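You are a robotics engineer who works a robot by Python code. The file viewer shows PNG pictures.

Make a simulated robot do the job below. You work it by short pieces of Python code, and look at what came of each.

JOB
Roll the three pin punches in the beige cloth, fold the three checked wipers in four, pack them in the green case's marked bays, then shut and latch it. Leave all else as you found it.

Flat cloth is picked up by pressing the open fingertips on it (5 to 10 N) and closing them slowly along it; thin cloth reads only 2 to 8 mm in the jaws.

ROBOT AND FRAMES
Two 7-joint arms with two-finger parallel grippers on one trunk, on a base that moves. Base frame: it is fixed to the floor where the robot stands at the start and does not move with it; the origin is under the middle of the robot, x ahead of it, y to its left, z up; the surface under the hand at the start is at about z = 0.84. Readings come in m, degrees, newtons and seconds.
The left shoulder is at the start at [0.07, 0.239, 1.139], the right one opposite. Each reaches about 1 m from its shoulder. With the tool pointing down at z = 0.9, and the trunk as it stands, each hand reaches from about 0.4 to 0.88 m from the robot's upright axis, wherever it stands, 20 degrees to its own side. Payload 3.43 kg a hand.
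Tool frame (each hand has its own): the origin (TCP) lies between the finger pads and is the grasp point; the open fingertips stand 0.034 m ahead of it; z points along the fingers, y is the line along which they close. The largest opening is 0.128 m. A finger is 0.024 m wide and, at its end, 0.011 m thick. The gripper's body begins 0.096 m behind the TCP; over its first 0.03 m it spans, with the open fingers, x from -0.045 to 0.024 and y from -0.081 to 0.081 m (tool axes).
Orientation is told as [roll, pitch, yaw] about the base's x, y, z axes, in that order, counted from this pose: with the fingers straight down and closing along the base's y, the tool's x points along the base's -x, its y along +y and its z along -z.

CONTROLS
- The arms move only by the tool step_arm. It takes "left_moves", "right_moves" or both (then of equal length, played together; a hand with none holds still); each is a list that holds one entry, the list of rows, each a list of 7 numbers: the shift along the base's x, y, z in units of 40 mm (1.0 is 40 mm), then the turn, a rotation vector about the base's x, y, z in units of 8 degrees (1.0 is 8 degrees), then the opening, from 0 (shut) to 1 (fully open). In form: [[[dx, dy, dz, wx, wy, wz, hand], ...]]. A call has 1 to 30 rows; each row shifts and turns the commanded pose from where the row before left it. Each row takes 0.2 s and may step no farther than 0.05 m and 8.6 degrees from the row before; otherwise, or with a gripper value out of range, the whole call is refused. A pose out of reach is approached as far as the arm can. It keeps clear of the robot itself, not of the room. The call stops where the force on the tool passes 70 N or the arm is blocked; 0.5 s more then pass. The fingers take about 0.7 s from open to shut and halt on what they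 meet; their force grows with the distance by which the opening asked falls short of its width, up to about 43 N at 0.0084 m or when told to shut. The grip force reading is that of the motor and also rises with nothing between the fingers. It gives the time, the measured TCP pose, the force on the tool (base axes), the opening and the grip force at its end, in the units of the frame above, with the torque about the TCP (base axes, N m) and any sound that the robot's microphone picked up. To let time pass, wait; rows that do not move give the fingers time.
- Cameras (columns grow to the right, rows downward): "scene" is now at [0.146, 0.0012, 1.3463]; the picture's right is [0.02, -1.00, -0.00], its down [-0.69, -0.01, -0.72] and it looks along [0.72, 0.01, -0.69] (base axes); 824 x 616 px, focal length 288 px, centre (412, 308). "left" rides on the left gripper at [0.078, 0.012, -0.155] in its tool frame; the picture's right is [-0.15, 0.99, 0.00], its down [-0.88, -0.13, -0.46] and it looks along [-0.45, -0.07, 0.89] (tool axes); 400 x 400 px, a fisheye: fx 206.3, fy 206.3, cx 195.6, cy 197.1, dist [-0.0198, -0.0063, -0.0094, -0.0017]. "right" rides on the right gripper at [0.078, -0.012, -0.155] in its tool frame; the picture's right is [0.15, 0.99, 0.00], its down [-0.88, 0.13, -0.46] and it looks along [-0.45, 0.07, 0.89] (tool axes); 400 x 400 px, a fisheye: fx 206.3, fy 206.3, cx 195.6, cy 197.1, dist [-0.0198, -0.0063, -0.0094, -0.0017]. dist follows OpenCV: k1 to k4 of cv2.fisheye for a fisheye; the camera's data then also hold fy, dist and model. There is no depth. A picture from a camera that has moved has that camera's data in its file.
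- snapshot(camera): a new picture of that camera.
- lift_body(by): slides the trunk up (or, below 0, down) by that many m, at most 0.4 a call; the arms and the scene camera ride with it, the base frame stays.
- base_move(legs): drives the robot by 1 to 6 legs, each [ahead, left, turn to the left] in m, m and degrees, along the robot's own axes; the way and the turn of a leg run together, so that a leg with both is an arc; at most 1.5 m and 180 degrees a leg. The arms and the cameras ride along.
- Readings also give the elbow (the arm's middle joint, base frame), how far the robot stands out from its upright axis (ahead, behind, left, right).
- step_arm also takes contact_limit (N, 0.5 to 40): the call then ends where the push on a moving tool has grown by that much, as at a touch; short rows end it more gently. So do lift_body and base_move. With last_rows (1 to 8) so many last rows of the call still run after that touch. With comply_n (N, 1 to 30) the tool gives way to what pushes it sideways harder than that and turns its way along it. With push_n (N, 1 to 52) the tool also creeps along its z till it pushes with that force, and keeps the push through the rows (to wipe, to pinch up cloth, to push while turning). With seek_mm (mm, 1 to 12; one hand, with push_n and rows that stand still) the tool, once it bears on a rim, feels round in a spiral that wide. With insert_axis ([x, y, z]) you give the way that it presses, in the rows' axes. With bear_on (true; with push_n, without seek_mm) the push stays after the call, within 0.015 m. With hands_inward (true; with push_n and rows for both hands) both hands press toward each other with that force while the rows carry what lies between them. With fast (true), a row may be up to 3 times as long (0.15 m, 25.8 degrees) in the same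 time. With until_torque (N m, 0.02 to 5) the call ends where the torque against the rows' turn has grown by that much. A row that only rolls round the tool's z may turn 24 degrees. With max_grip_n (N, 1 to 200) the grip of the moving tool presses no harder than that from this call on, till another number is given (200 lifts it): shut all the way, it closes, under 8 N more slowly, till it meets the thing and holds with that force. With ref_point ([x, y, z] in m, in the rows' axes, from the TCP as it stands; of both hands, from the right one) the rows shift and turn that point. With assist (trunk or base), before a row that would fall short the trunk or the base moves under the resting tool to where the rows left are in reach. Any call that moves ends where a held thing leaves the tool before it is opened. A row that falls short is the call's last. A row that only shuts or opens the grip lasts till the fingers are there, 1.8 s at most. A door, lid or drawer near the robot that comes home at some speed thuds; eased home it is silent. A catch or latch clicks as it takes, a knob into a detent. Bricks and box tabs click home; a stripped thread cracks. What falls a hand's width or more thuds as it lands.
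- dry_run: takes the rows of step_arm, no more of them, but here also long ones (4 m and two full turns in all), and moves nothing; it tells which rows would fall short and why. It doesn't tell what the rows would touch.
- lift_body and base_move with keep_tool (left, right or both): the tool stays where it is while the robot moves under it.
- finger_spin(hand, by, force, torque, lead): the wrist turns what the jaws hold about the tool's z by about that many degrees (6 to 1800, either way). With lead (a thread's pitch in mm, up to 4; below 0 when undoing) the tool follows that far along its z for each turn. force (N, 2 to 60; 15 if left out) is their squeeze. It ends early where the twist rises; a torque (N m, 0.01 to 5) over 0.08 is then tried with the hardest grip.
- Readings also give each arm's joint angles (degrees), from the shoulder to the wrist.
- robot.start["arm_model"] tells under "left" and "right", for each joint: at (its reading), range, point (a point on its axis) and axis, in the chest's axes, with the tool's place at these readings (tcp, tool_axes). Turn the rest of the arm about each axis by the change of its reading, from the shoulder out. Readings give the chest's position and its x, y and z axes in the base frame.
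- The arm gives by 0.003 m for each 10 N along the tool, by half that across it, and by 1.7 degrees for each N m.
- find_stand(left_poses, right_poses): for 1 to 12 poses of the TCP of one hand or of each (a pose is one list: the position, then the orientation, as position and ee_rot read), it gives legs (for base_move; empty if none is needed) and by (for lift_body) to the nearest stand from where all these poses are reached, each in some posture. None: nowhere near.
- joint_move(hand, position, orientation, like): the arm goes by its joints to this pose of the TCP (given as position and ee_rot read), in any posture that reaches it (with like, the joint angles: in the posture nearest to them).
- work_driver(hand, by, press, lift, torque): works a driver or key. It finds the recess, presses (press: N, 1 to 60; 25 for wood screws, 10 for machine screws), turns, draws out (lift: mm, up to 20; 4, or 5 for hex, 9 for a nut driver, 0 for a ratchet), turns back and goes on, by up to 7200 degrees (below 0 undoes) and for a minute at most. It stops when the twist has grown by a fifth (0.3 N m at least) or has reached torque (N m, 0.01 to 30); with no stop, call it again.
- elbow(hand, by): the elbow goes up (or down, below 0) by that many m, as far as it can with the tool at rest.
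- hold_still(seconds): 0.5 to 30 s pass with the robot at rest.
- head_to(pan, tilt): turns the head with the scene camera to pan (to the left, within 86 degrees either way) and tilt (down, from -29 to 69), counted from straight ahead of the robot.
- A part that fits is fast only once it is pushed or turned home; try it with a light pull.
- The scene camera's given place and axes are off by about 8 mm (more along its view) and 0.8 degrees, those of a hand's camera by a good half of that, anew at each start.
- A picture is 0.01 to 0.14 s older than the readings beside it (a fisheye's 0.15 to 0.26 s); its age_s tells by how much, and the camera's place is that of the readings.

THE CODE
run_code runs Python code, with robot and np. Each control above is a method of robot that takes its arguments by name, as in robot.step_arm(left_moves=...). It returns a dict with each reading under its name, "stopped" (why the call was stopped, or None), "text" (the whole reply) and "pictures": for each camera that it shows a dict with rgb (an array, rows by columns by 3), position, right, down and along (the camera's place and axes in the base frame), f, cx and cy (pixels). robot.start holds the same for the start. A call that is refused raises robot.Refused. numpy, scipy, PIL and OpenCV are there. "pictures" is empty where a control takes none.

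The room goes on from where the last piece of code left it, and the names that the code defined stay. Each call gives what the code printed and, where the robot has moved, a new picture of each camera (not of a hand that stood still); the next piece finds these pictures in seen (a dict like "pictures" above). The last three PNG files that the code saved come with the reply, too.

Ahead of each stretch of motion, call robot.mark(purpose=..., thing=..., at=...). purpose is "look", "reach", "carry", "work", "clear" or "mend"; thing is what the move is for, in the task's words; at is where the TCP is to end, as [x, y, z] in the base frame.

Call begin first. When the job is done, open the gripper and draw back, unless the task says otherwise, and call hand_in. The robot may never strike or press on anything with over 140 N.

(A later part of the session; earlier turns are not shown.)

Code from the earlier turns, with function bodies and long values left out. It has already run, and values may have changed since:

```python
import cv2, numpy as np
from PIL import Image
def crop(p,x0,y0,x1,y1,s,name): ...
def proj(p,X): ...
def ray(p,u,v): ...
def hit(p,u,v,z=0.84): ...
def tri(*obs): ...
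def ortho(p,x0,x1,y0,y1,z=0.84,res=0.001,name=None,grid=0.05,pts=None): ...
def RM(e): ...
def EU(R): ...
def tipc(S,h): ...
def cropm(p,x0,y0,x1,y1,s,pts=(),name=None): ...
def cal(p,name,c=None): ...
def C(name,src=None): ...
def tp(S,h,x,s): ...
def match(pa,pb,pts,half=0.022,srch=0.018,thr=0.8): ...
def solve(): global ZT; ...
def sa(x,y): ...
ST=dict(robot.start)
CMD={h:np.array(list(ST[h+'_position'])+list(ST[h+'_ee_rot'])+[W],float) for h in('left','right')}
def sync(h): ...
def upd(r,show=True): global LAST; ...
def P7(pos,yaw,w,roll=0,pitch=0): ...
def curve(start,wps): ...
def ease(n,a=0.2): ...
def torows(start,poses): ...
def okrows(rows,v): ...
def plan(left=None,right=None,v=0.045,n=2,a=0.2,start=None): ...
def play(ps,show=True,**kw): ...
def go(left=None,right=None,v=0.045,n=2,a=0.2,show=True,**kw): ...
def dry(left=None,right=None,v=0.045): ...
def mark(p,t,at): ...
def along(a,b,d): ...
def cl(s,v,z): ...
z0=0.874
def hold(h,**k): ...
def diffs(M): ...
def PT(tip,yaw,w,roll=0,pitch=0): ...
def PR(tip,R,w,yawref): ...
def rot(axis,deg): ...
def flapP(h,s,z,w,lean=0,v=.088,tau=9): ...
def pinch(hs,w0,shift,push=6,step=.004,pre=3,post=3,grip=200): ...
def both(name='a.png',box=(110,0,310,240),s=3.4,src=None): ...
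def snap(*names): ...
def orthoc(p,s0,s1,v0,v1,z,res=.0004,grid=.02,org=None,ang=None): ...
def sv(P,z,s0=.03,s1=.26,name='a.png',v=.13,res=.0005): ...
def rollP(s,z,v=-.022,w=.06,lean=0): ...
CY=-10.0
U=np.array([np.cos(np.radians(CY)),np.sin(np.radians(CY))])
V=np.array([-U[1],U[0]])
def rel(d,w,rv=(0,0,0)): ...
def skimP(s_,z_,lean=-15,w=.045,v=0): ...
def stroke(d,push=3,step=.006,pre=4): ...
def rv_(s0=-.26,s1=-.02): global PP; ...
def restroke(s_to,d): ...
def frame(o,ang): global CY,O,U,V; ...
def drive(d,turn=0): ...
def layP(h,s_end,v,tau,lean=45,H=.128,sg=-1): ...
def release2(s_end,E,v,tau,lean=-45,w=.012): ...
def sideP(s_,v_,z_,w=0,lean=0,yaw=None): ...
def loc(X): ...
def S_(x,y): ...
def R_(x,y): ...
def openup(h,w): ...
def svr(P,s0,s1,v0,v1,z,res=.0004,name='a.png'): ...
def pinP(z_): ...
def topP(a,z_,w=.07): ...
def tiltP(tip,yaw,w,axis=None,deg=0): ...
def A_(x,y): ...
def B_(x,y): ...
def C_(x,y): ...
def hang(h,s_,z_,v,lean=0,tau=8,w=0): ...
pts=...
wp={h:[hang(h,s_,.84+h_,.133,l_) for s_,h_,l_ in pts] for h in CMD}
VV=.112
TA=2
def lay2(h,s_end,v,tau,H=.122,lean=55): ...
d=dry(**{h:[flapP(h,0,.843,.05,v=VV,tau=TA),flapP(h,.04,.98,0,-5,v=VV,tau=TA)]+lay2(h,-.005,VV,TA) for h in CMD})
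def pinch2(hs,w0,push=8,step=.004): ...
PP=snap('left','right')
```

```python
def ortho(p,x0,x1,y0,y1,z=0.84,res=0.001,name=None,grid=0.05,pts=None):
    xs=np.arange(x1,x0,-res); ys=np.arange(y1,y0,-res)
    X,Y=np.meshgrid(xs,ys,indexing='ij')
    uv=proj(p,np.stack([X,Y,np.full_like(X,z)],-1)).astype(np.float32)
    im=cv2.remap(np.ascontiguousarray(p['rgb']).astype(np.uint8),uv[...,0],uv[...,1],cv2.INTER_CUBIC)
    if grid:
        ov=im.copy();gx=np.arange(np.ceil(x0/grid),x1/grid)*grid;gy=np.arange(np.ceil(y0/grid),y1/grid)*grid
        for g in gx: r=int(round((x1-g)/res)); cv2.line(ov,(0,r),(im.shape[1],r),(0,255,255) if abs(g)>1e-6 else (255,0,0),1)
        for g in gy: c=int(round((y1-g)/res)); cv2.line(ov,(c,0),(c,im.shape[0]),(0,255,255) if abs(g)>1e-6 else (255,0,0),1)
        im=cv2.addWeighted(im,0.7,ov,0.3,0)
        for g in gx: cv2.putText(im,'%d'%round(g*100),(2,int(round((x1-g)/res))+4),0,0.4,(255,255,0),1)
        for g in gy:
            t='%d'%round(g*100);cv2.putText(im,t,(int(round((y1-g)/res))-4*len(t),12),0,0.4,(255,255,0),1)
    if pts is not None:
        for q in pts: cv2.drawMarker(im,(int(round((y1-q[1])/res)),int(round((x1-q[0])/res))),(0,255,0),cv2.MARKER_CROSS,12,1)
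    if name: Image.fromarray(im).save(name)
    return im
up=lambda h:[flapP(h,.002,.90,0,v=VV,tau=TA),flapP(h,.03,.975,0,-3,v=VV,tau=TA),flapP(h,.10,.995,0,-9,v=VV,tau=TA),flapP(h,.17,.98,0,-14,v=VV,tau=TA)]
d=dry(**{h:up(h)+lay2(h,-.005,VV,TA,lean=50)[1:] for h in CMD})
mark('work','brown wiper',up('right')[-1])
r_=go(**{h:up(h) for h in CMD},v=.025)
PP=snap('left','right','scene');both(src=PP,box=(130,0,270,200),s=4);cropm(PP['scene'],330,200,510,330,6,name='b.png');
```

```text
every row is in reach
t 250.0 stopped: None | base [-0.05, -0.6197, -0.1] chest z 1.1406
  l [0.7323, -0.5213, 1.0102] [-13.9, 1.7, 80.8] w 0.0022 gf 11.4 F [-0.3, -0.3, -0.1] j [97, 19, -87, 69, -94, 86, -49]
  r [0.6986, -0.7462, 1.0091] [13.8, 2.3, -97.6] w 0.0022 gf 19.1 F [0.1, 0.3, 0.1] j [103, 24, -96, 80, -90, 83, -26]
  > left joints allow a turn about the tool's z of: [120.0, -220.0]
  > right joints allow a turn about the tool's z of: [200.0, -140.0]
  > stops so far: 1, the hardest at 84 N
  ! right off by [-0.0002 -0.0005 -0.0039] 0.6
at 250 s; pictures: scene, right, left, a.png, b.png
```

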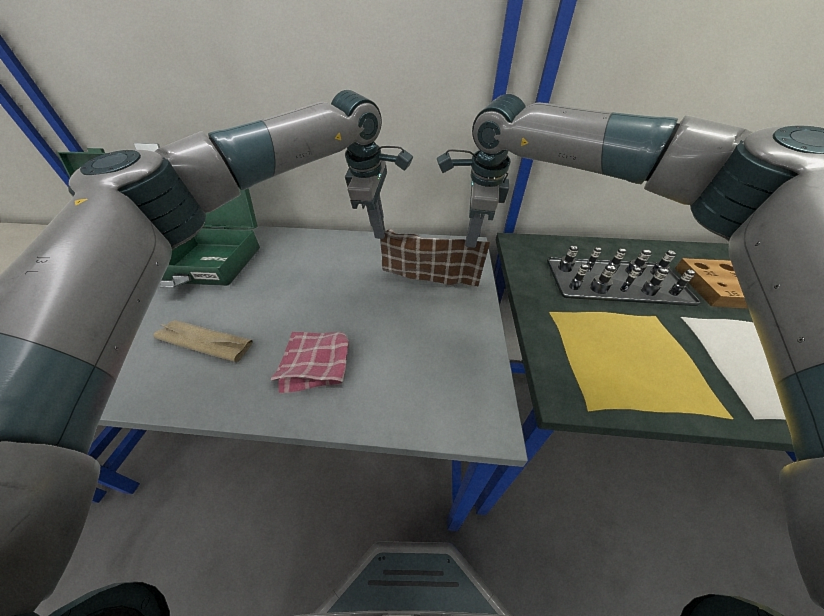

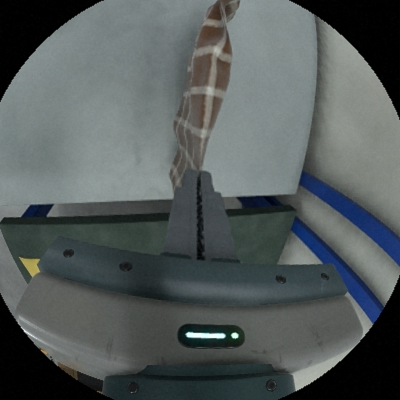

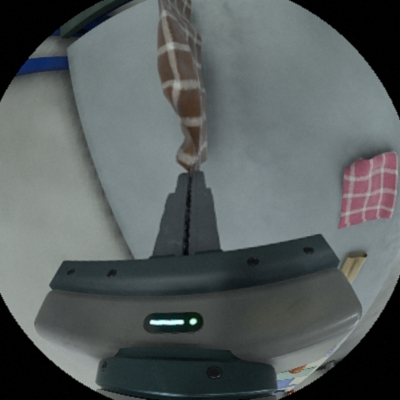

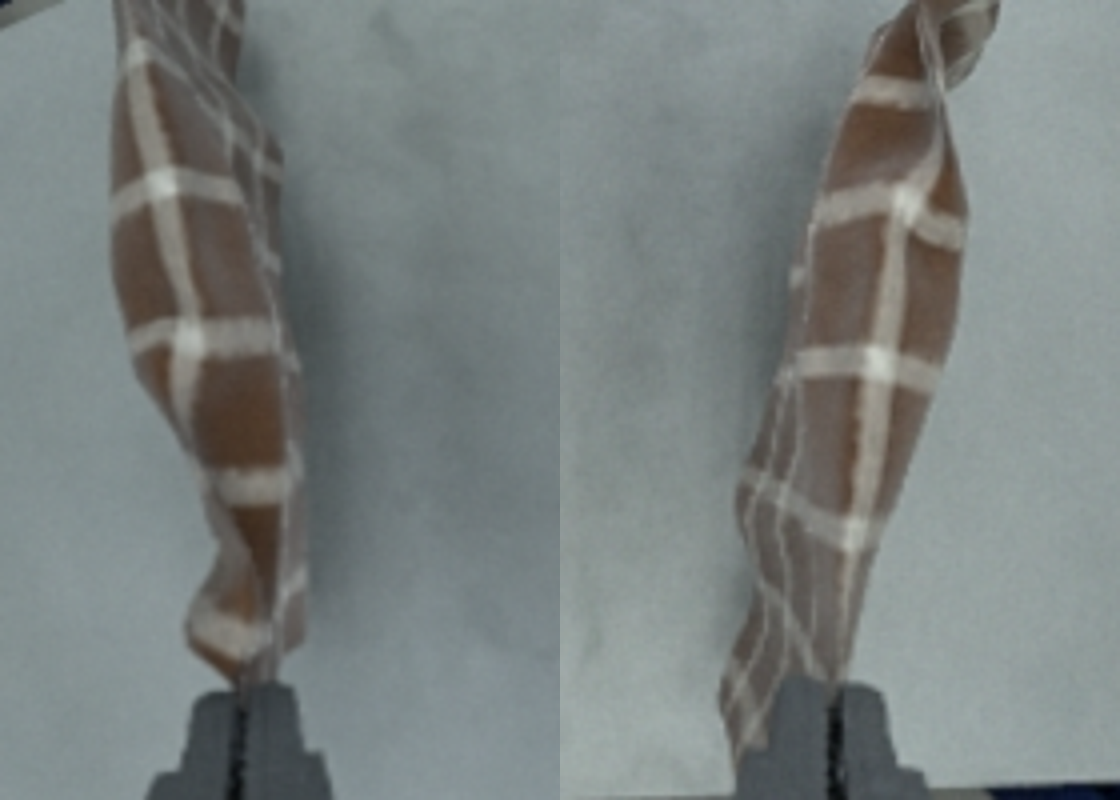

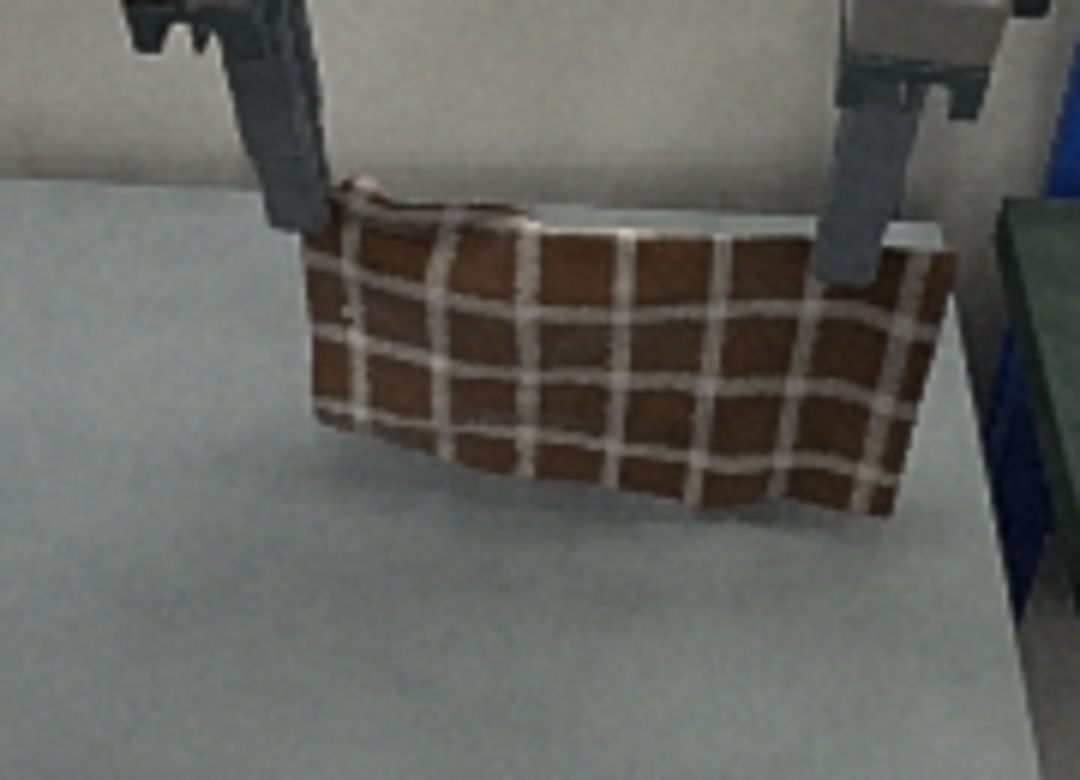

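```python
VV=.1145
mark('work','brown wiper',lay2('right',-.005,VV,TA,lean=50)[-1])
r_=go(**{h:lay2(h,-.005,VV,TA,lean=50)[1:] for h in CMD},v=.018)
PP=snap('left','right','scene');both(src=PP,box=(110,0,310,240));cropm(PP['scene'],330,250,510,380,6,name='b.png');
```

```text
t 253.8 stopped: None | base [-0.0499, -0.6198, -0.1] chest z 1.1414
  l [0.5424, -0.4897, 0.8718] [-50.1, 1.1, 80.0] w 0.0022 gf 11.1 F [2.2, -2.1, 2.7] j [78, 41, -99, 134, -158, 82, 2]
  r [0.5088, -0.7197, 0.8717] [50.0, 1.2, -96.6] w 0.0022 gf 19.3 F [5.6, -0.9, 2.9] j [91, 24, -115, 136, -150, 100, 34]
  > left joints allow a turn about the tool's z of: [210.0, -210.0]
  > right joints allow a turn about the tool's z of: [170.0, -240.0]
  > stops so far: 1, the hardest at 84 N
at 254 s; pictures: scene, right, left, a.png, b.png
```

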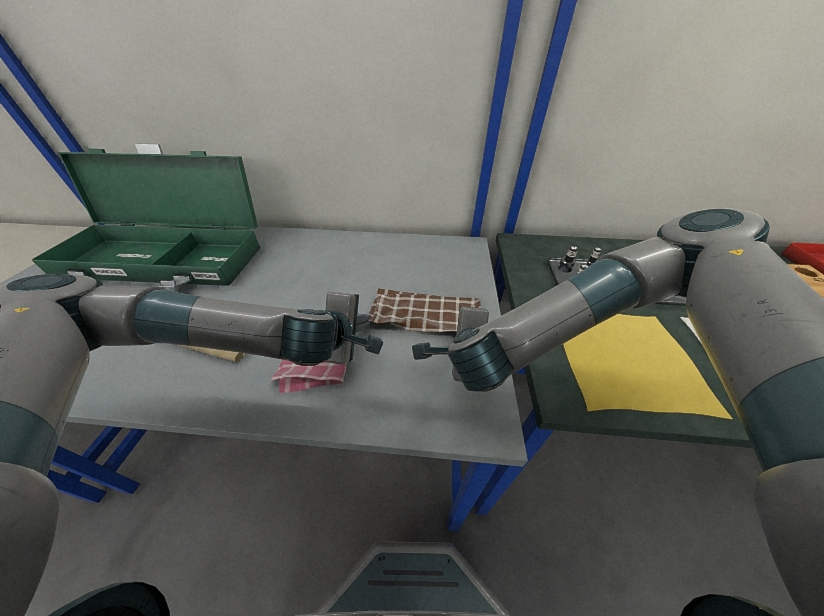

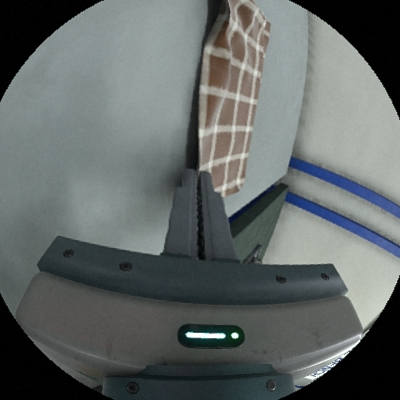

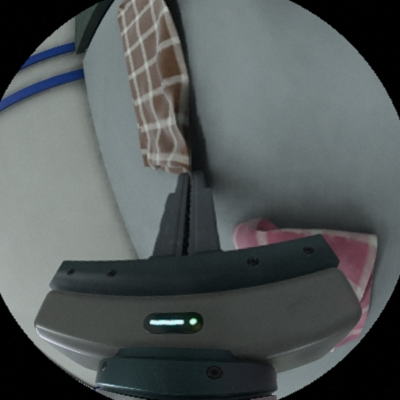

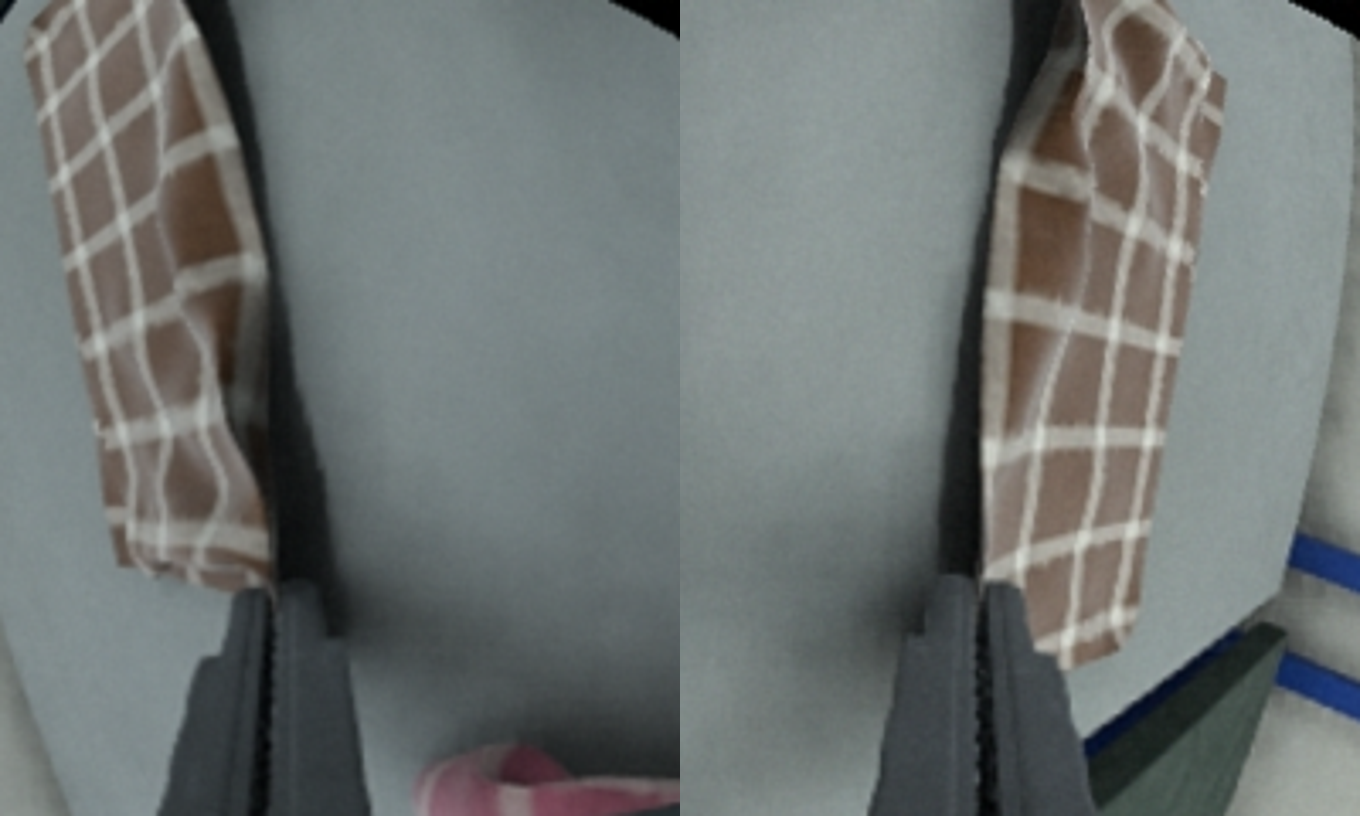

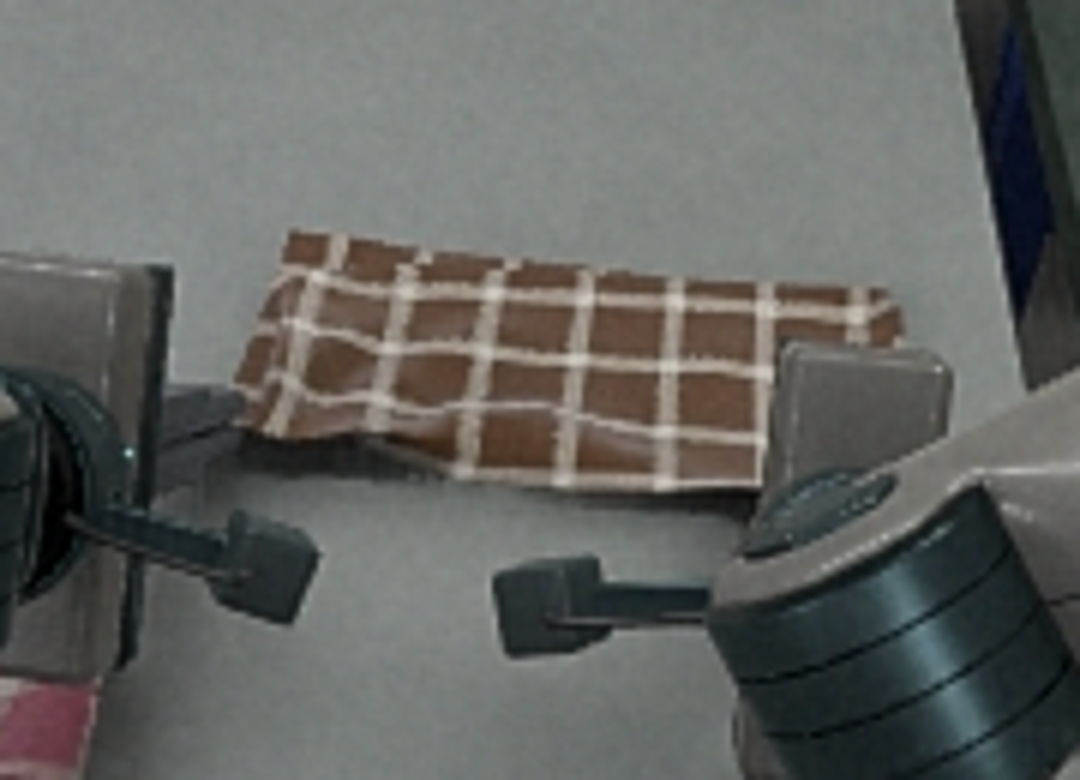

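```python
def inl(h,s_,v_,z_,w,lean=0,tau=5,far='right'):
    f=(h==far);yaw=CY+((180 if h=='left' else -180) if f else 0)
    R=rot(U,lean)@rot(V,tau if f else -tau)@RM([0,0,yaw])
    return PR(cl(s_,v_,z_),R,w,yaw)
print(RM(inl('right',0,0,.85,0)[3:6])[:,2],RM(inl('left',0,0,.85,0)[3:6])[:,2])
mark('clear','brown wiper',cl(0,-.1,.92))
go(**{h:[openup(h,.012)] for h in CMD},n=3,a=0,show=False)
se=-.005
out={h:[flapP(h,se-.013,.866,.014,-42,v=VV,tau=TA),flapP(h,se-.022,.89,.02,-22,v=VV+.005,tau=TA)] for h in CMD}
out['left']+=[PR(cl(-.03,.11,.915),RM([0,0,CY+35]),.04,CY),inl('left',-.02,.06,.915,.055),inl('left',-.005,-.015,.905,.06)]
out['right']+=[PR(cl(.07,-.13,.915),RM([0,0,CY-145]),.04,CY-145),inl('right',.115,-.09,.915,.055),inl('right',.105,-.015,.905,.06)]
d=dry(**out)
if 'every row' in d['text']:
    r_=go(**out,v=.035)
    PP=snap('left','right','scene');sv(PP,.844,-.07,.16,v=.18,res=.0007,name='a.png')
```

```text
[-0.08619841  0.01288244 -0.9961947 ] [ 0.08619841 -0.01288244 -0.9961947 ]
  ! left off by [-0.0001  0.0011 -0.0033] 0.3
  ! right off by [-0.0001  0.0001 -0.0037] 0.5
every row is in reach
t 260.5 stopped: None | base [-0.05, -0.6198, -0.1] chest z 1.1409
  l [0.5458, -0.6236, 0.9356] [0.4, -4.9, -8.7] w 0.0583 gf 0.0 F [0.1, -0.4, 0.1] j [95, 16, -92, 98, -90, 88, -107]
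  r [0.6602, -0.6406, 0.9348] [0.0, -5.0, 171.6] w 0.0608 gf 0.1 F [-0.4, -1.2, -0.3] j [96, 9, -98, 63, -77, 89, 61]
  > left joints allow a turn about the tool's z of: [60.0, -280.0]
  > right joints allow a turn about the tool's z of: [110.0, -230.0]
  > stops so far: 1, the hardest at 84 N
  ! left off by [ 0.0004 -0.0001 -0.0033] 0.4
  ! right off by [ 0.0002  0.     -0.0041] 0.1
at 261 s; pictures: scene, right, left, a.png
```

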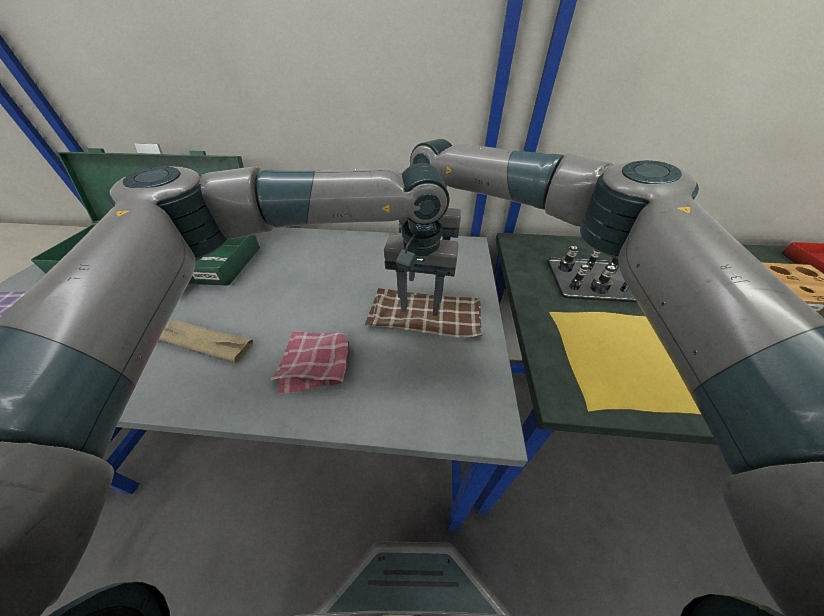

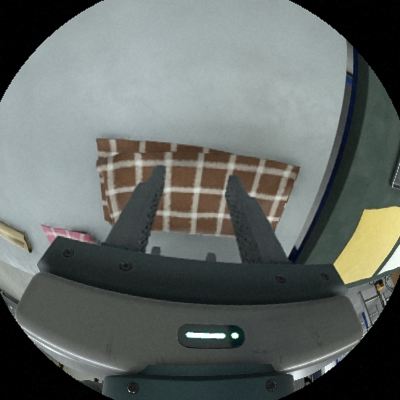

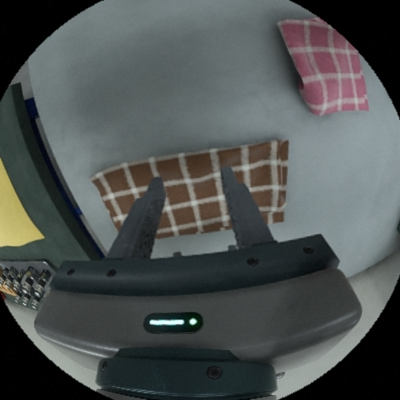

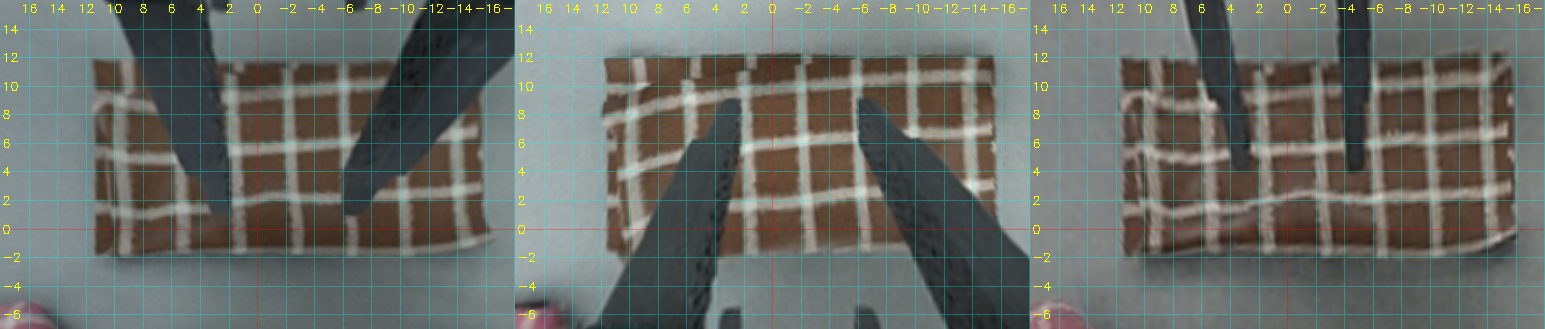

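```python
SS=dict(left=.0,right=.092);VC=-.020;TI=7
def lay3(h,v_end,SS,H=.118,lean=45,sg=-1,far='right'):
    pts=[(.165,H+.016,0),(.14,H-.008,3),(.108,H-.034,.28*lean),(.058,.052,.62*lean),(.02,.024,.9*lean),(0,.0135,lean)]
    return [inl(h,SS[h],v_end-sg*a,.841+z_,0,-sg*l_,TI,far) for a,z_,l_ in pts]
d=dry(**{h:[inl(h,SS[h],VC,.846,.06,0,TI),inl(h,SS[h],VC+.01,.97,0,0,TI)]+lay3(h,-.085,SS) for h in CMD})
```

```text
every row is in reach
at 261 s; pictures: scene
```

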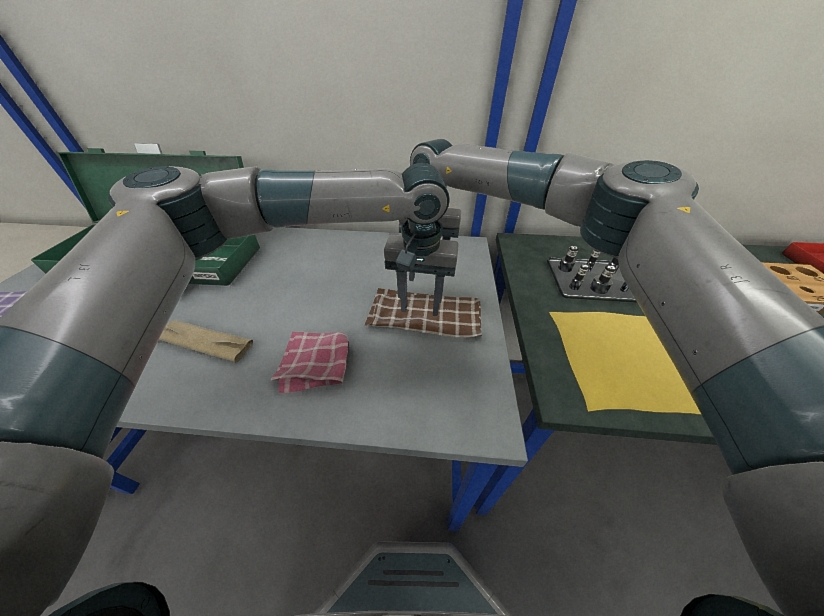

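```python
mark('reach','brown wiper',inl('right',SS['right'],VC,.845,.06,0,TI))
go(**{h:[inl(h,SS[h],VC,.862,.06,0,TI),inl(h,SS[h],VC,.8465,.06,0,TI)] for h in CMD},v=.014,show=False)
mark('work','brown wiper',inl('right',SS['right'],VC,.845,.06,0,TI))
pinch2(['left','right'],.06,step=.005)
PP=snap('left','right','scene');sv(PP,.844,-.07,.16,v=.18,res=.0007,name='a.png');both('b.png',src=PP,box=(90,90,310,260),s=3.4)
```

```text
t 273.0 stopped: None | base [-0.05, -0.6197, -0.1] chest z 1.1409
  l [0.5485, -0.6291, 0.8771] [0.2, -7.2, -8.6] w 0.0047 gf 5.7 F [1.3, -0.6, 8.3] j [90, 15, -95, 99, -98, 84, -105]
  r [0.6472, -0.6427, 0.8778] [-0.5, -6.6, 171.8] w 0.0061 gf 10.5 F [-1.4, 0.5, 8.4] j [92, 10, -99, 65, -79, 86, 62]
  > left joints allow a turn about the tool's z of: [60.0, -290.0]
  > right joints allow a turn about the tool's z of: [110.0, -230.0]
  > stops so far: 1, the hardest at 84 N
at 273 s; pictures: scene, right, left, a.png, b.png
```

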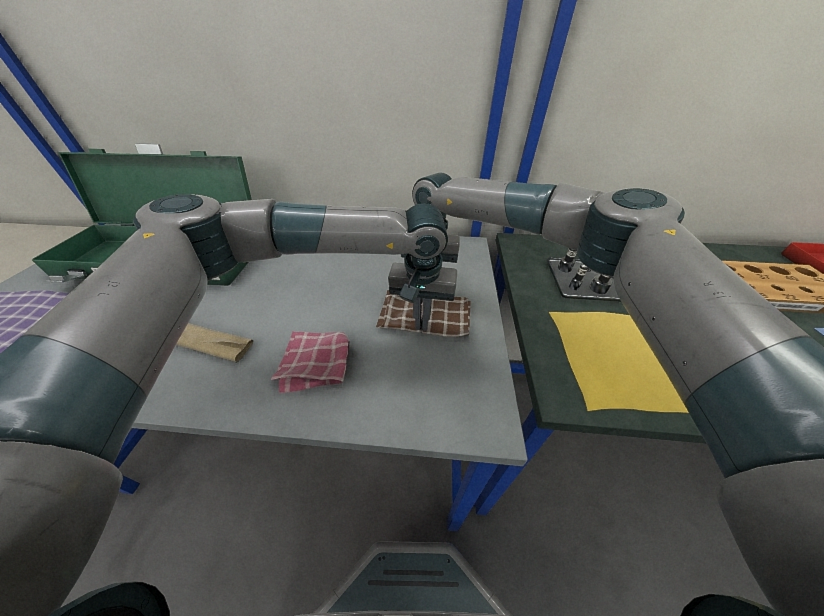

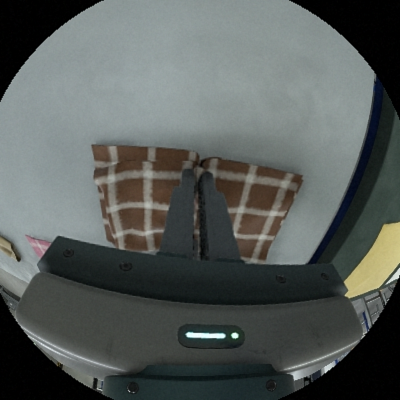

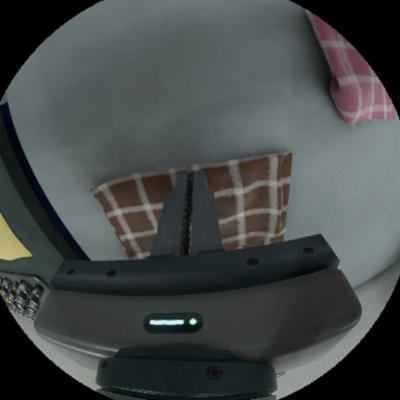

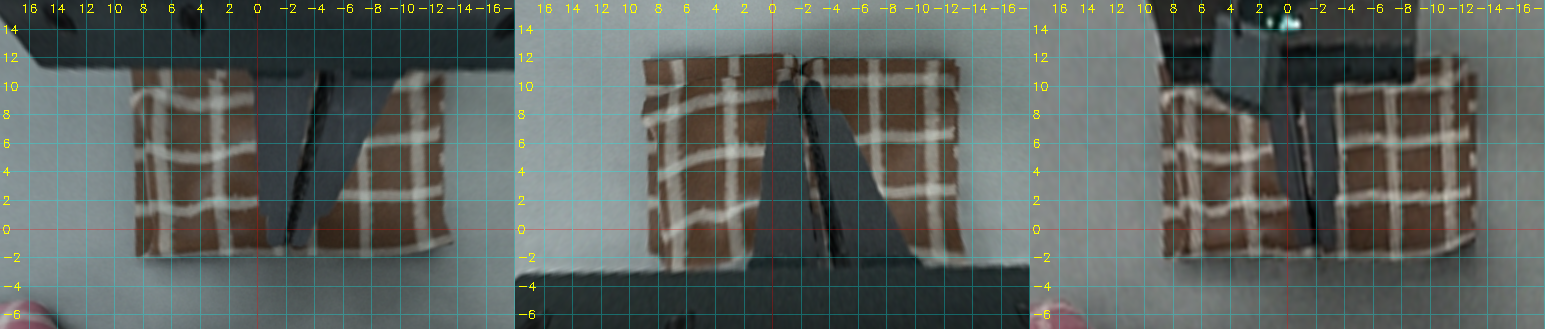

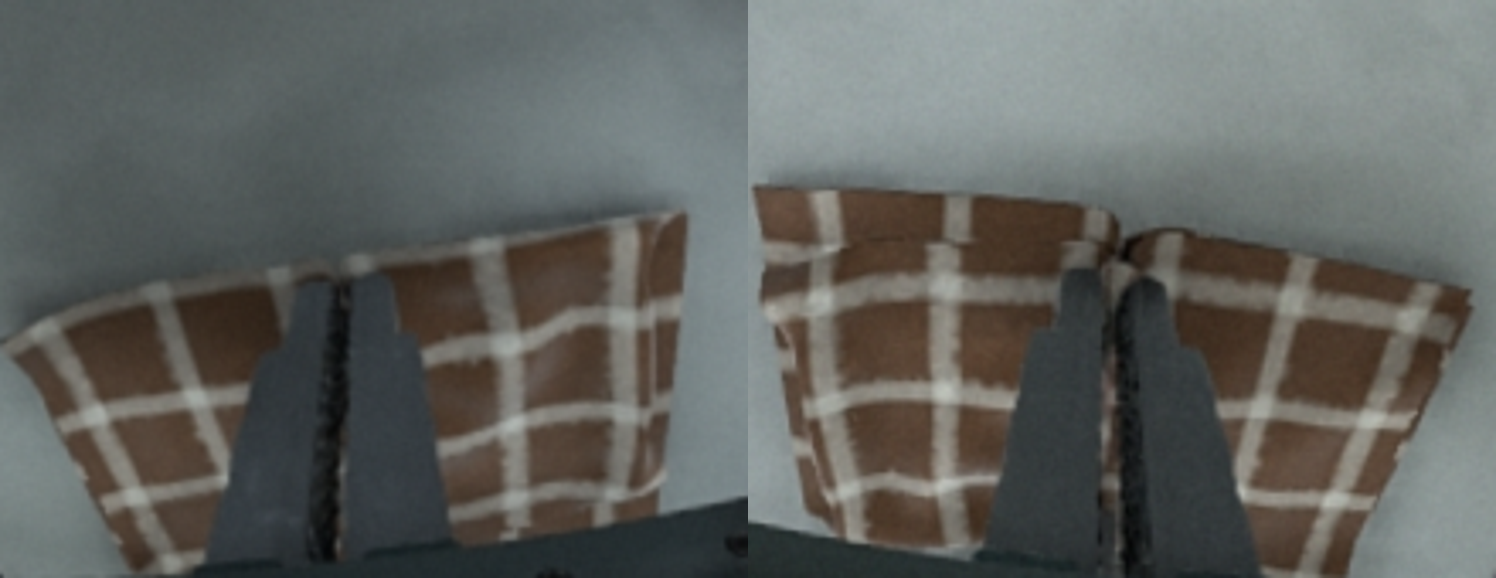

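```python
up=lambda h:[inl(h,SS[h],VC+.002,.89,0,0,TI),inl(h,SS[h],VC+.02,.96,0,0,TI),inl(h,SS[h],.05,.98,0,0,TI),inl(h,SS[h],.08,.968,0,0,TI)]
mark('work','brown wiper',lay3('right',-.085,SS)[-1])
go(**{h:up(h) for h in CMD},v=.022,show=False)
PP=snap('scene');cropm(PP['scene'],330,220,510,350,6,name='c.png')
if min(ST['left_grip_width'],ST['right_grip_width'])>.002:
    go(**{h:lay3(h,-.085,SS,H=.108)[1:] for h in CMD},v=.016)
    PP=snap('left','right','scene');both('a.png',src=PP,box=(60,70,330,260),s=2.8);cropm(PP['scene'],350,250,530,370,6,name='b.png');
```

```text
! left off by [ 0.0008  0.0016 -0.0035] 0.3
  ! right off by [ 0.0005 -0.0018 -0.0046] 0.4
t 281.8 stopped: None | base [-0.05, -0.6197, -0.1] chest z 1.1399
  l [0.5353, -0.7174, 0.875] [45.1, -4.8, -13.2] w 0.0043 gf 5.0 F [-0.2, -2.3, 1.0] j [97, -23, -117, 65, -90, 107, -108]
  r [0.6348, -0.7354, 0.8751] [-45.4, -5.0, 176.5] w 0.0036 gf 42.6 F [-4.3, 0.9, -0.7] j [74, 39, -78, 82, -65, 63, 38]
  > left joints allow a turn about the tool's z of: [60.0, -280.0]
  > right joints allow a turn about the tool's z of: [180.0, -210.0]
  > stops so far: 1, the hardest at 84 N
  ! left off by [ 0.     -0.0005 -0.0034] 0.3
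  ! right off by [ 0.0003 -0.0037 -0.0033] 0.2
at 282 s; pictures: scene, right, left, c.png, a.png, b.png
```

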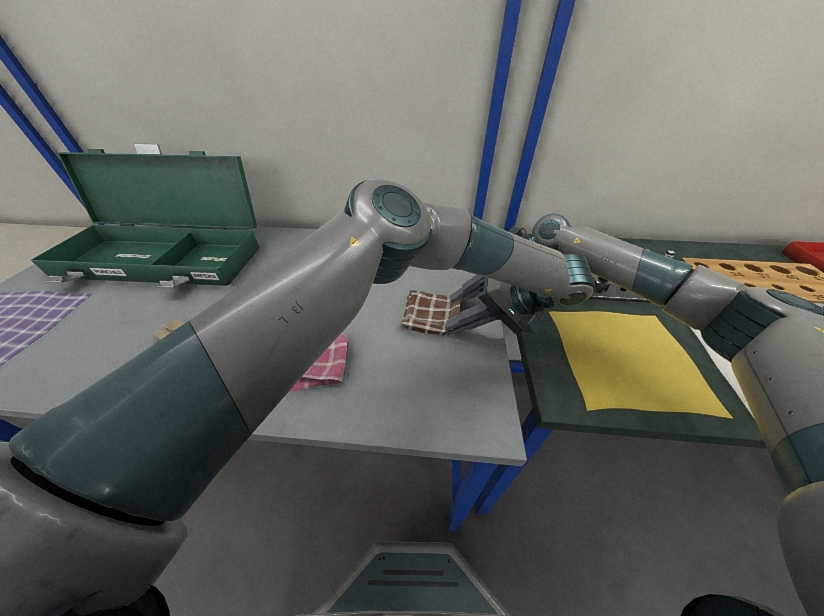

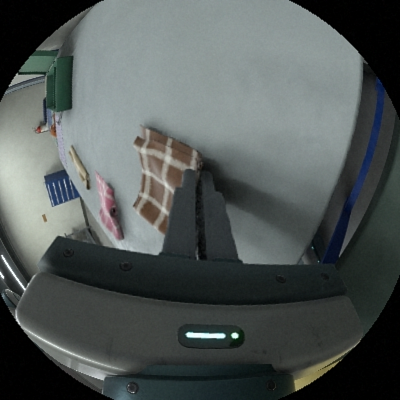

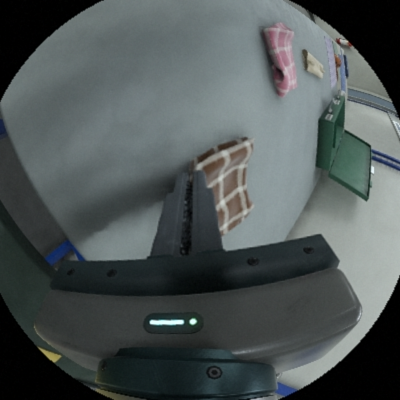

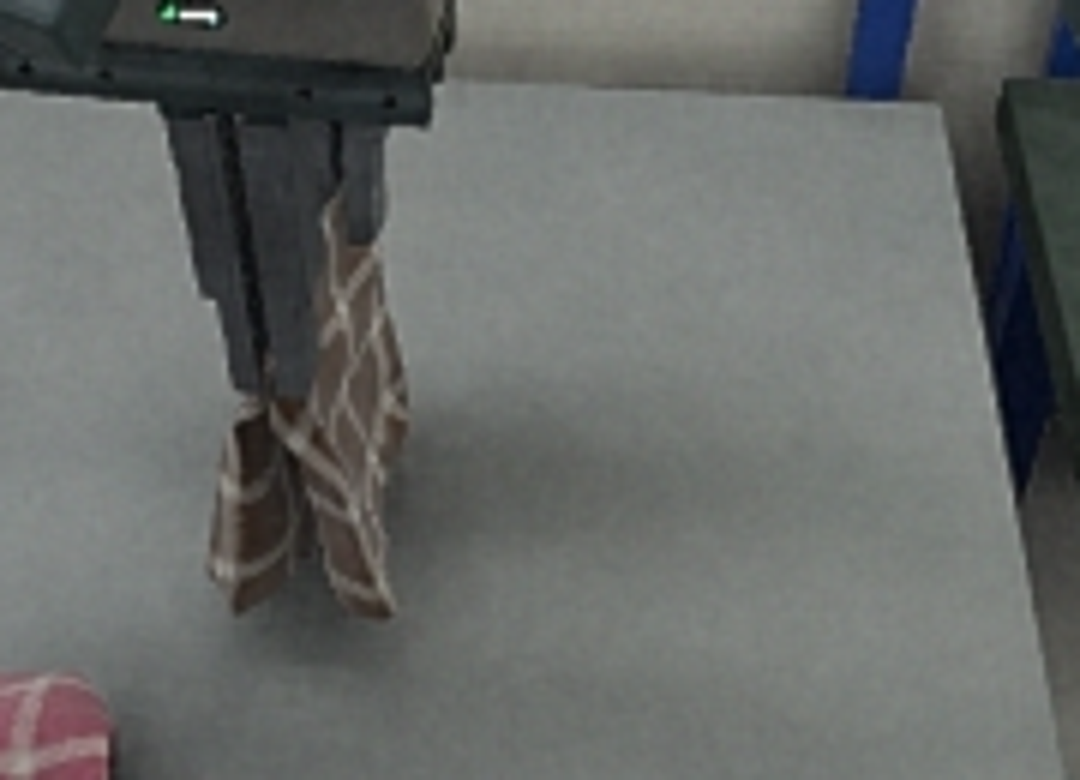

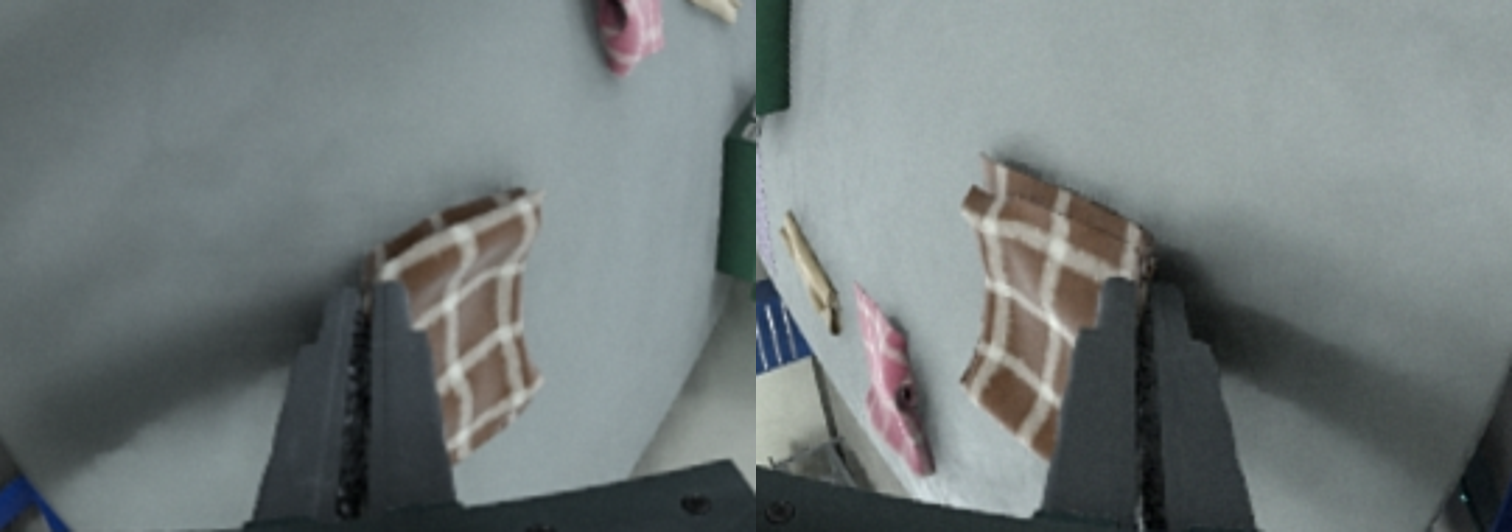

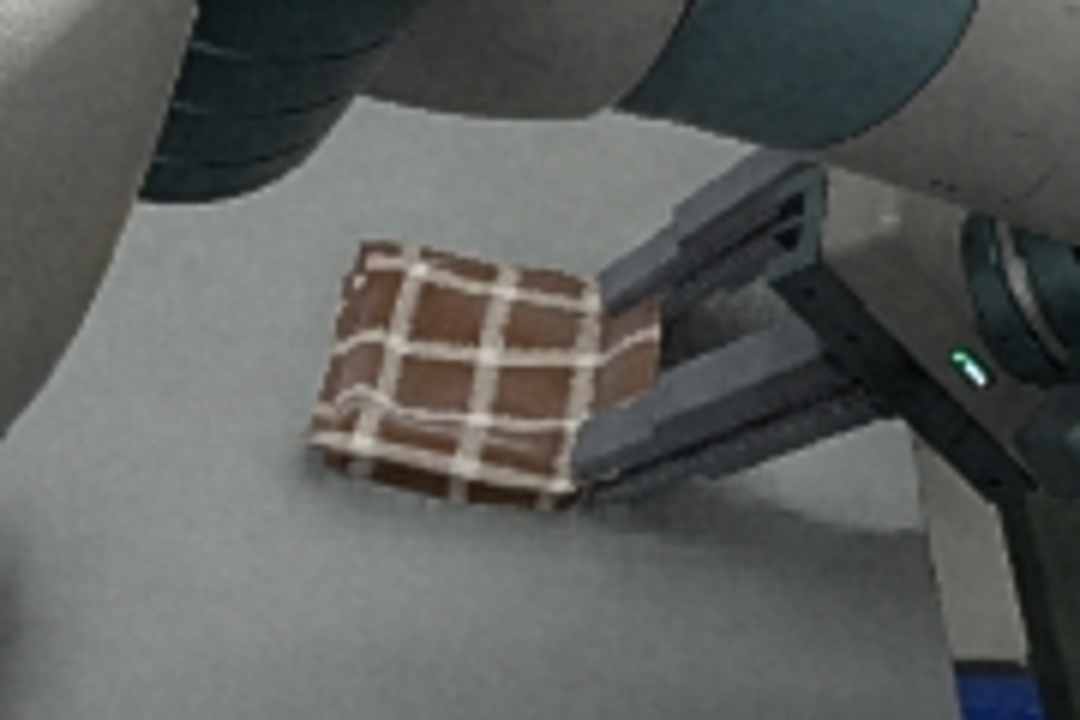

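```python
S=snap('scene','left','right')
Image.fromarray(np.asarray(S['scene']['rgb']).astype(np.uint8)).save('s.png')
both('a.png',(60,0,360,300),2.2,S)
save={h:CMD[h].copy() for h in CMD}
ou={h:openup(h,.014) for h in CMD}
def wd(h,q,back,up,lean,s_):
    return q
for h in CMD: CMD[h]=ou[h]
wp={h:[inl(h,SS[h],-.105,.841+.038,.014,45,TI),inl(h,SS[h]+(-.01 if h=='left' else .01),-.115,.841+.09,.03,30,TI),inl(h,SS[h]+(-.03 if h=='left' else .03),-.09,.841+.16,.05,5,TI)] for h in CMD}
d=dry(**wp)
for h in CMD: CMD[h]=save[h]
print(wp)
```

```text
every row is in reach
{'left': [array([ 5.32338525e-01, -7.36684688e-01,  9.02862428e-01,  4.52143348e+01,
       -4.94357460e+00, -1.34620793e+01,  1.40000000e-02]), array([ 5.22003333e-01, -7.38184379e-01,  9.60225386e-01,  3.01859675e+01,
       -6.05839135e+00, -1.20131093e+01,  3.00000000e-02]), array([ 0.50797754, -0.69672375,  1.03461815,  5.03735665, -6.97323033,
       -9.11312048,  0.05      ])], 'right': [array([ 6.31524073e-01, -7.51508067e-01,  9.02862428e-01, -4.52143348e+01,
       -4.94357460e+00, -1.83537921e+02,  1.40000000e-02]), array([ 6.40969198e-01, -7.55963946e-01,  9.60225386e-01, -3.01859675e+01,
       -6.05839135e+00, -1.84986891e+02,  3.00000000e-02]), array([ 6.66504043e-01, -7.20415693e-01,  1.03461815e+00, -5.03735665e+00,
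       -6.97323033e+00, -1.87886880e+02,  5.00000000e-02])]}
at 282 s; pictures: scene, s.png, a.png
```

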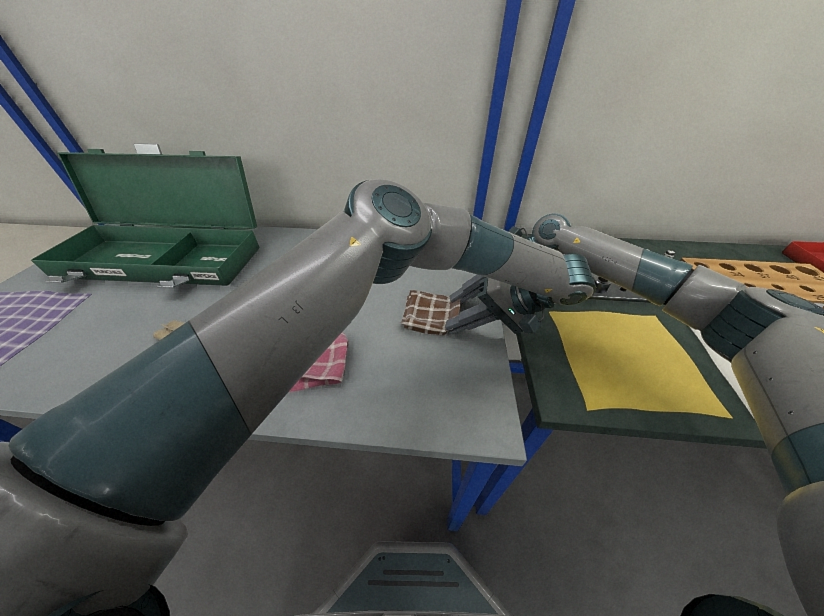

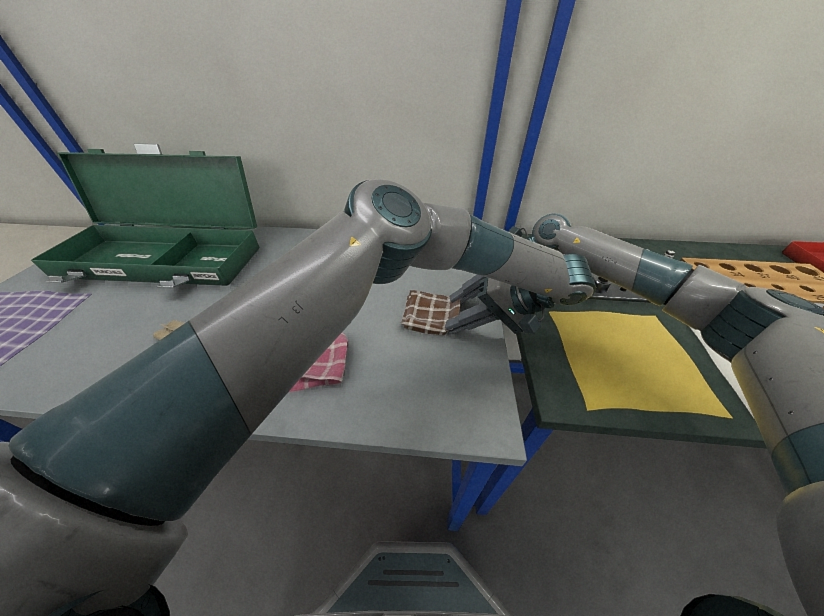

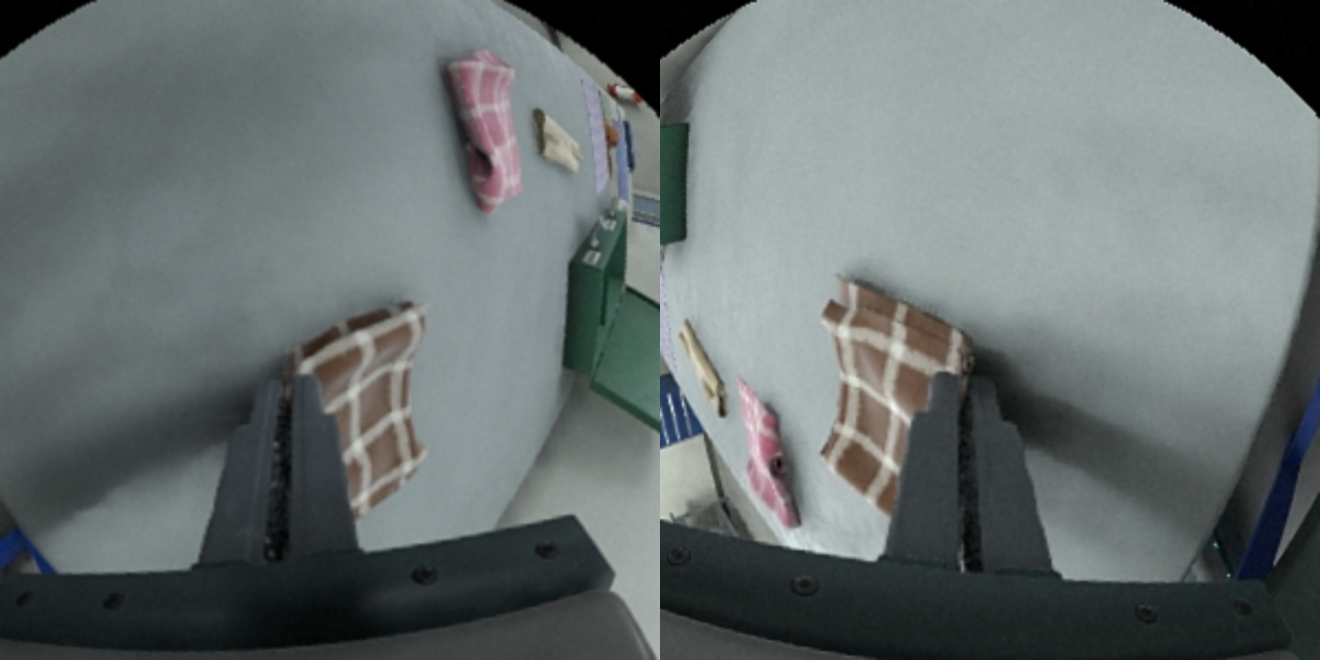

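```python
mark('clear','brown checked wiper',wp['right'][-1])
go(**{h:[openup(h,.014)] for h in CMD},n=3,a=0)
go(**wp)
both('a.png',(60,0,360,300),2.2)
```

```text
t 283.1 stopped: None | base [-0.05, -0.6198, -0.1] chest z 1.1399
  l [0.5363, -0.7116, 0.8796] [45.2, -4.8, -13.1] w 0.014 gf 0.0 F [-0.7, -2.7, 1.3] j [97, -22, -117, 66, -90, 108, -108]
  r [0.6351, -0.7309, 0.878] [-44.9, -5.3, 176.5] w 0.014 gf 0.0 F [-3.8, -1.4, -2.8] j [75, 38, -78, 82, -65, 63, 39]
  > left joints allow a turn about the tool's z of: [60.0, -280.0]
  > right joints allow a turn about the tool's z of: [180.0, -210.0]
  > stops so far: 1, the hardest at 84 N
  ! left off by [ 0.0003  0.0004 -0.0037] 0.4
  ! right off by [-0.0001 -0.0041 -0.0053] 0.5
t 286.1 stopped: None | base [-0.05, -0.6197, -0.1] chest z 1.1405
  l [0.5083, -0.6962, 1.0317] [5.0, -6.7, -9.2] w 0.0504 gf 0.0 F [0.4, -0.3, -0.4] j [107, 5, -92, 94, -81, 92, -100]
  r [0.6668, -0.7228, 1.0292] [-4.6, -7.2, 171.8] w 0.0511 gf 0.1 F [-0.7, -0.4, -0.3] j [101, 18, -91, 63, -73, 97, 55]
  > left joints allow a turn about the tool's z of: [70.0, -300.0]
  > right joints allow a turn about the tool's z of: [120.0, -220.0]
  > stops so far: 1, the hardest at 84 N
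  ! right off by [ 0.0003 -0.0024 -0.0054] 0.6
at 286 s; pictures: scene, right, left, a.png
```

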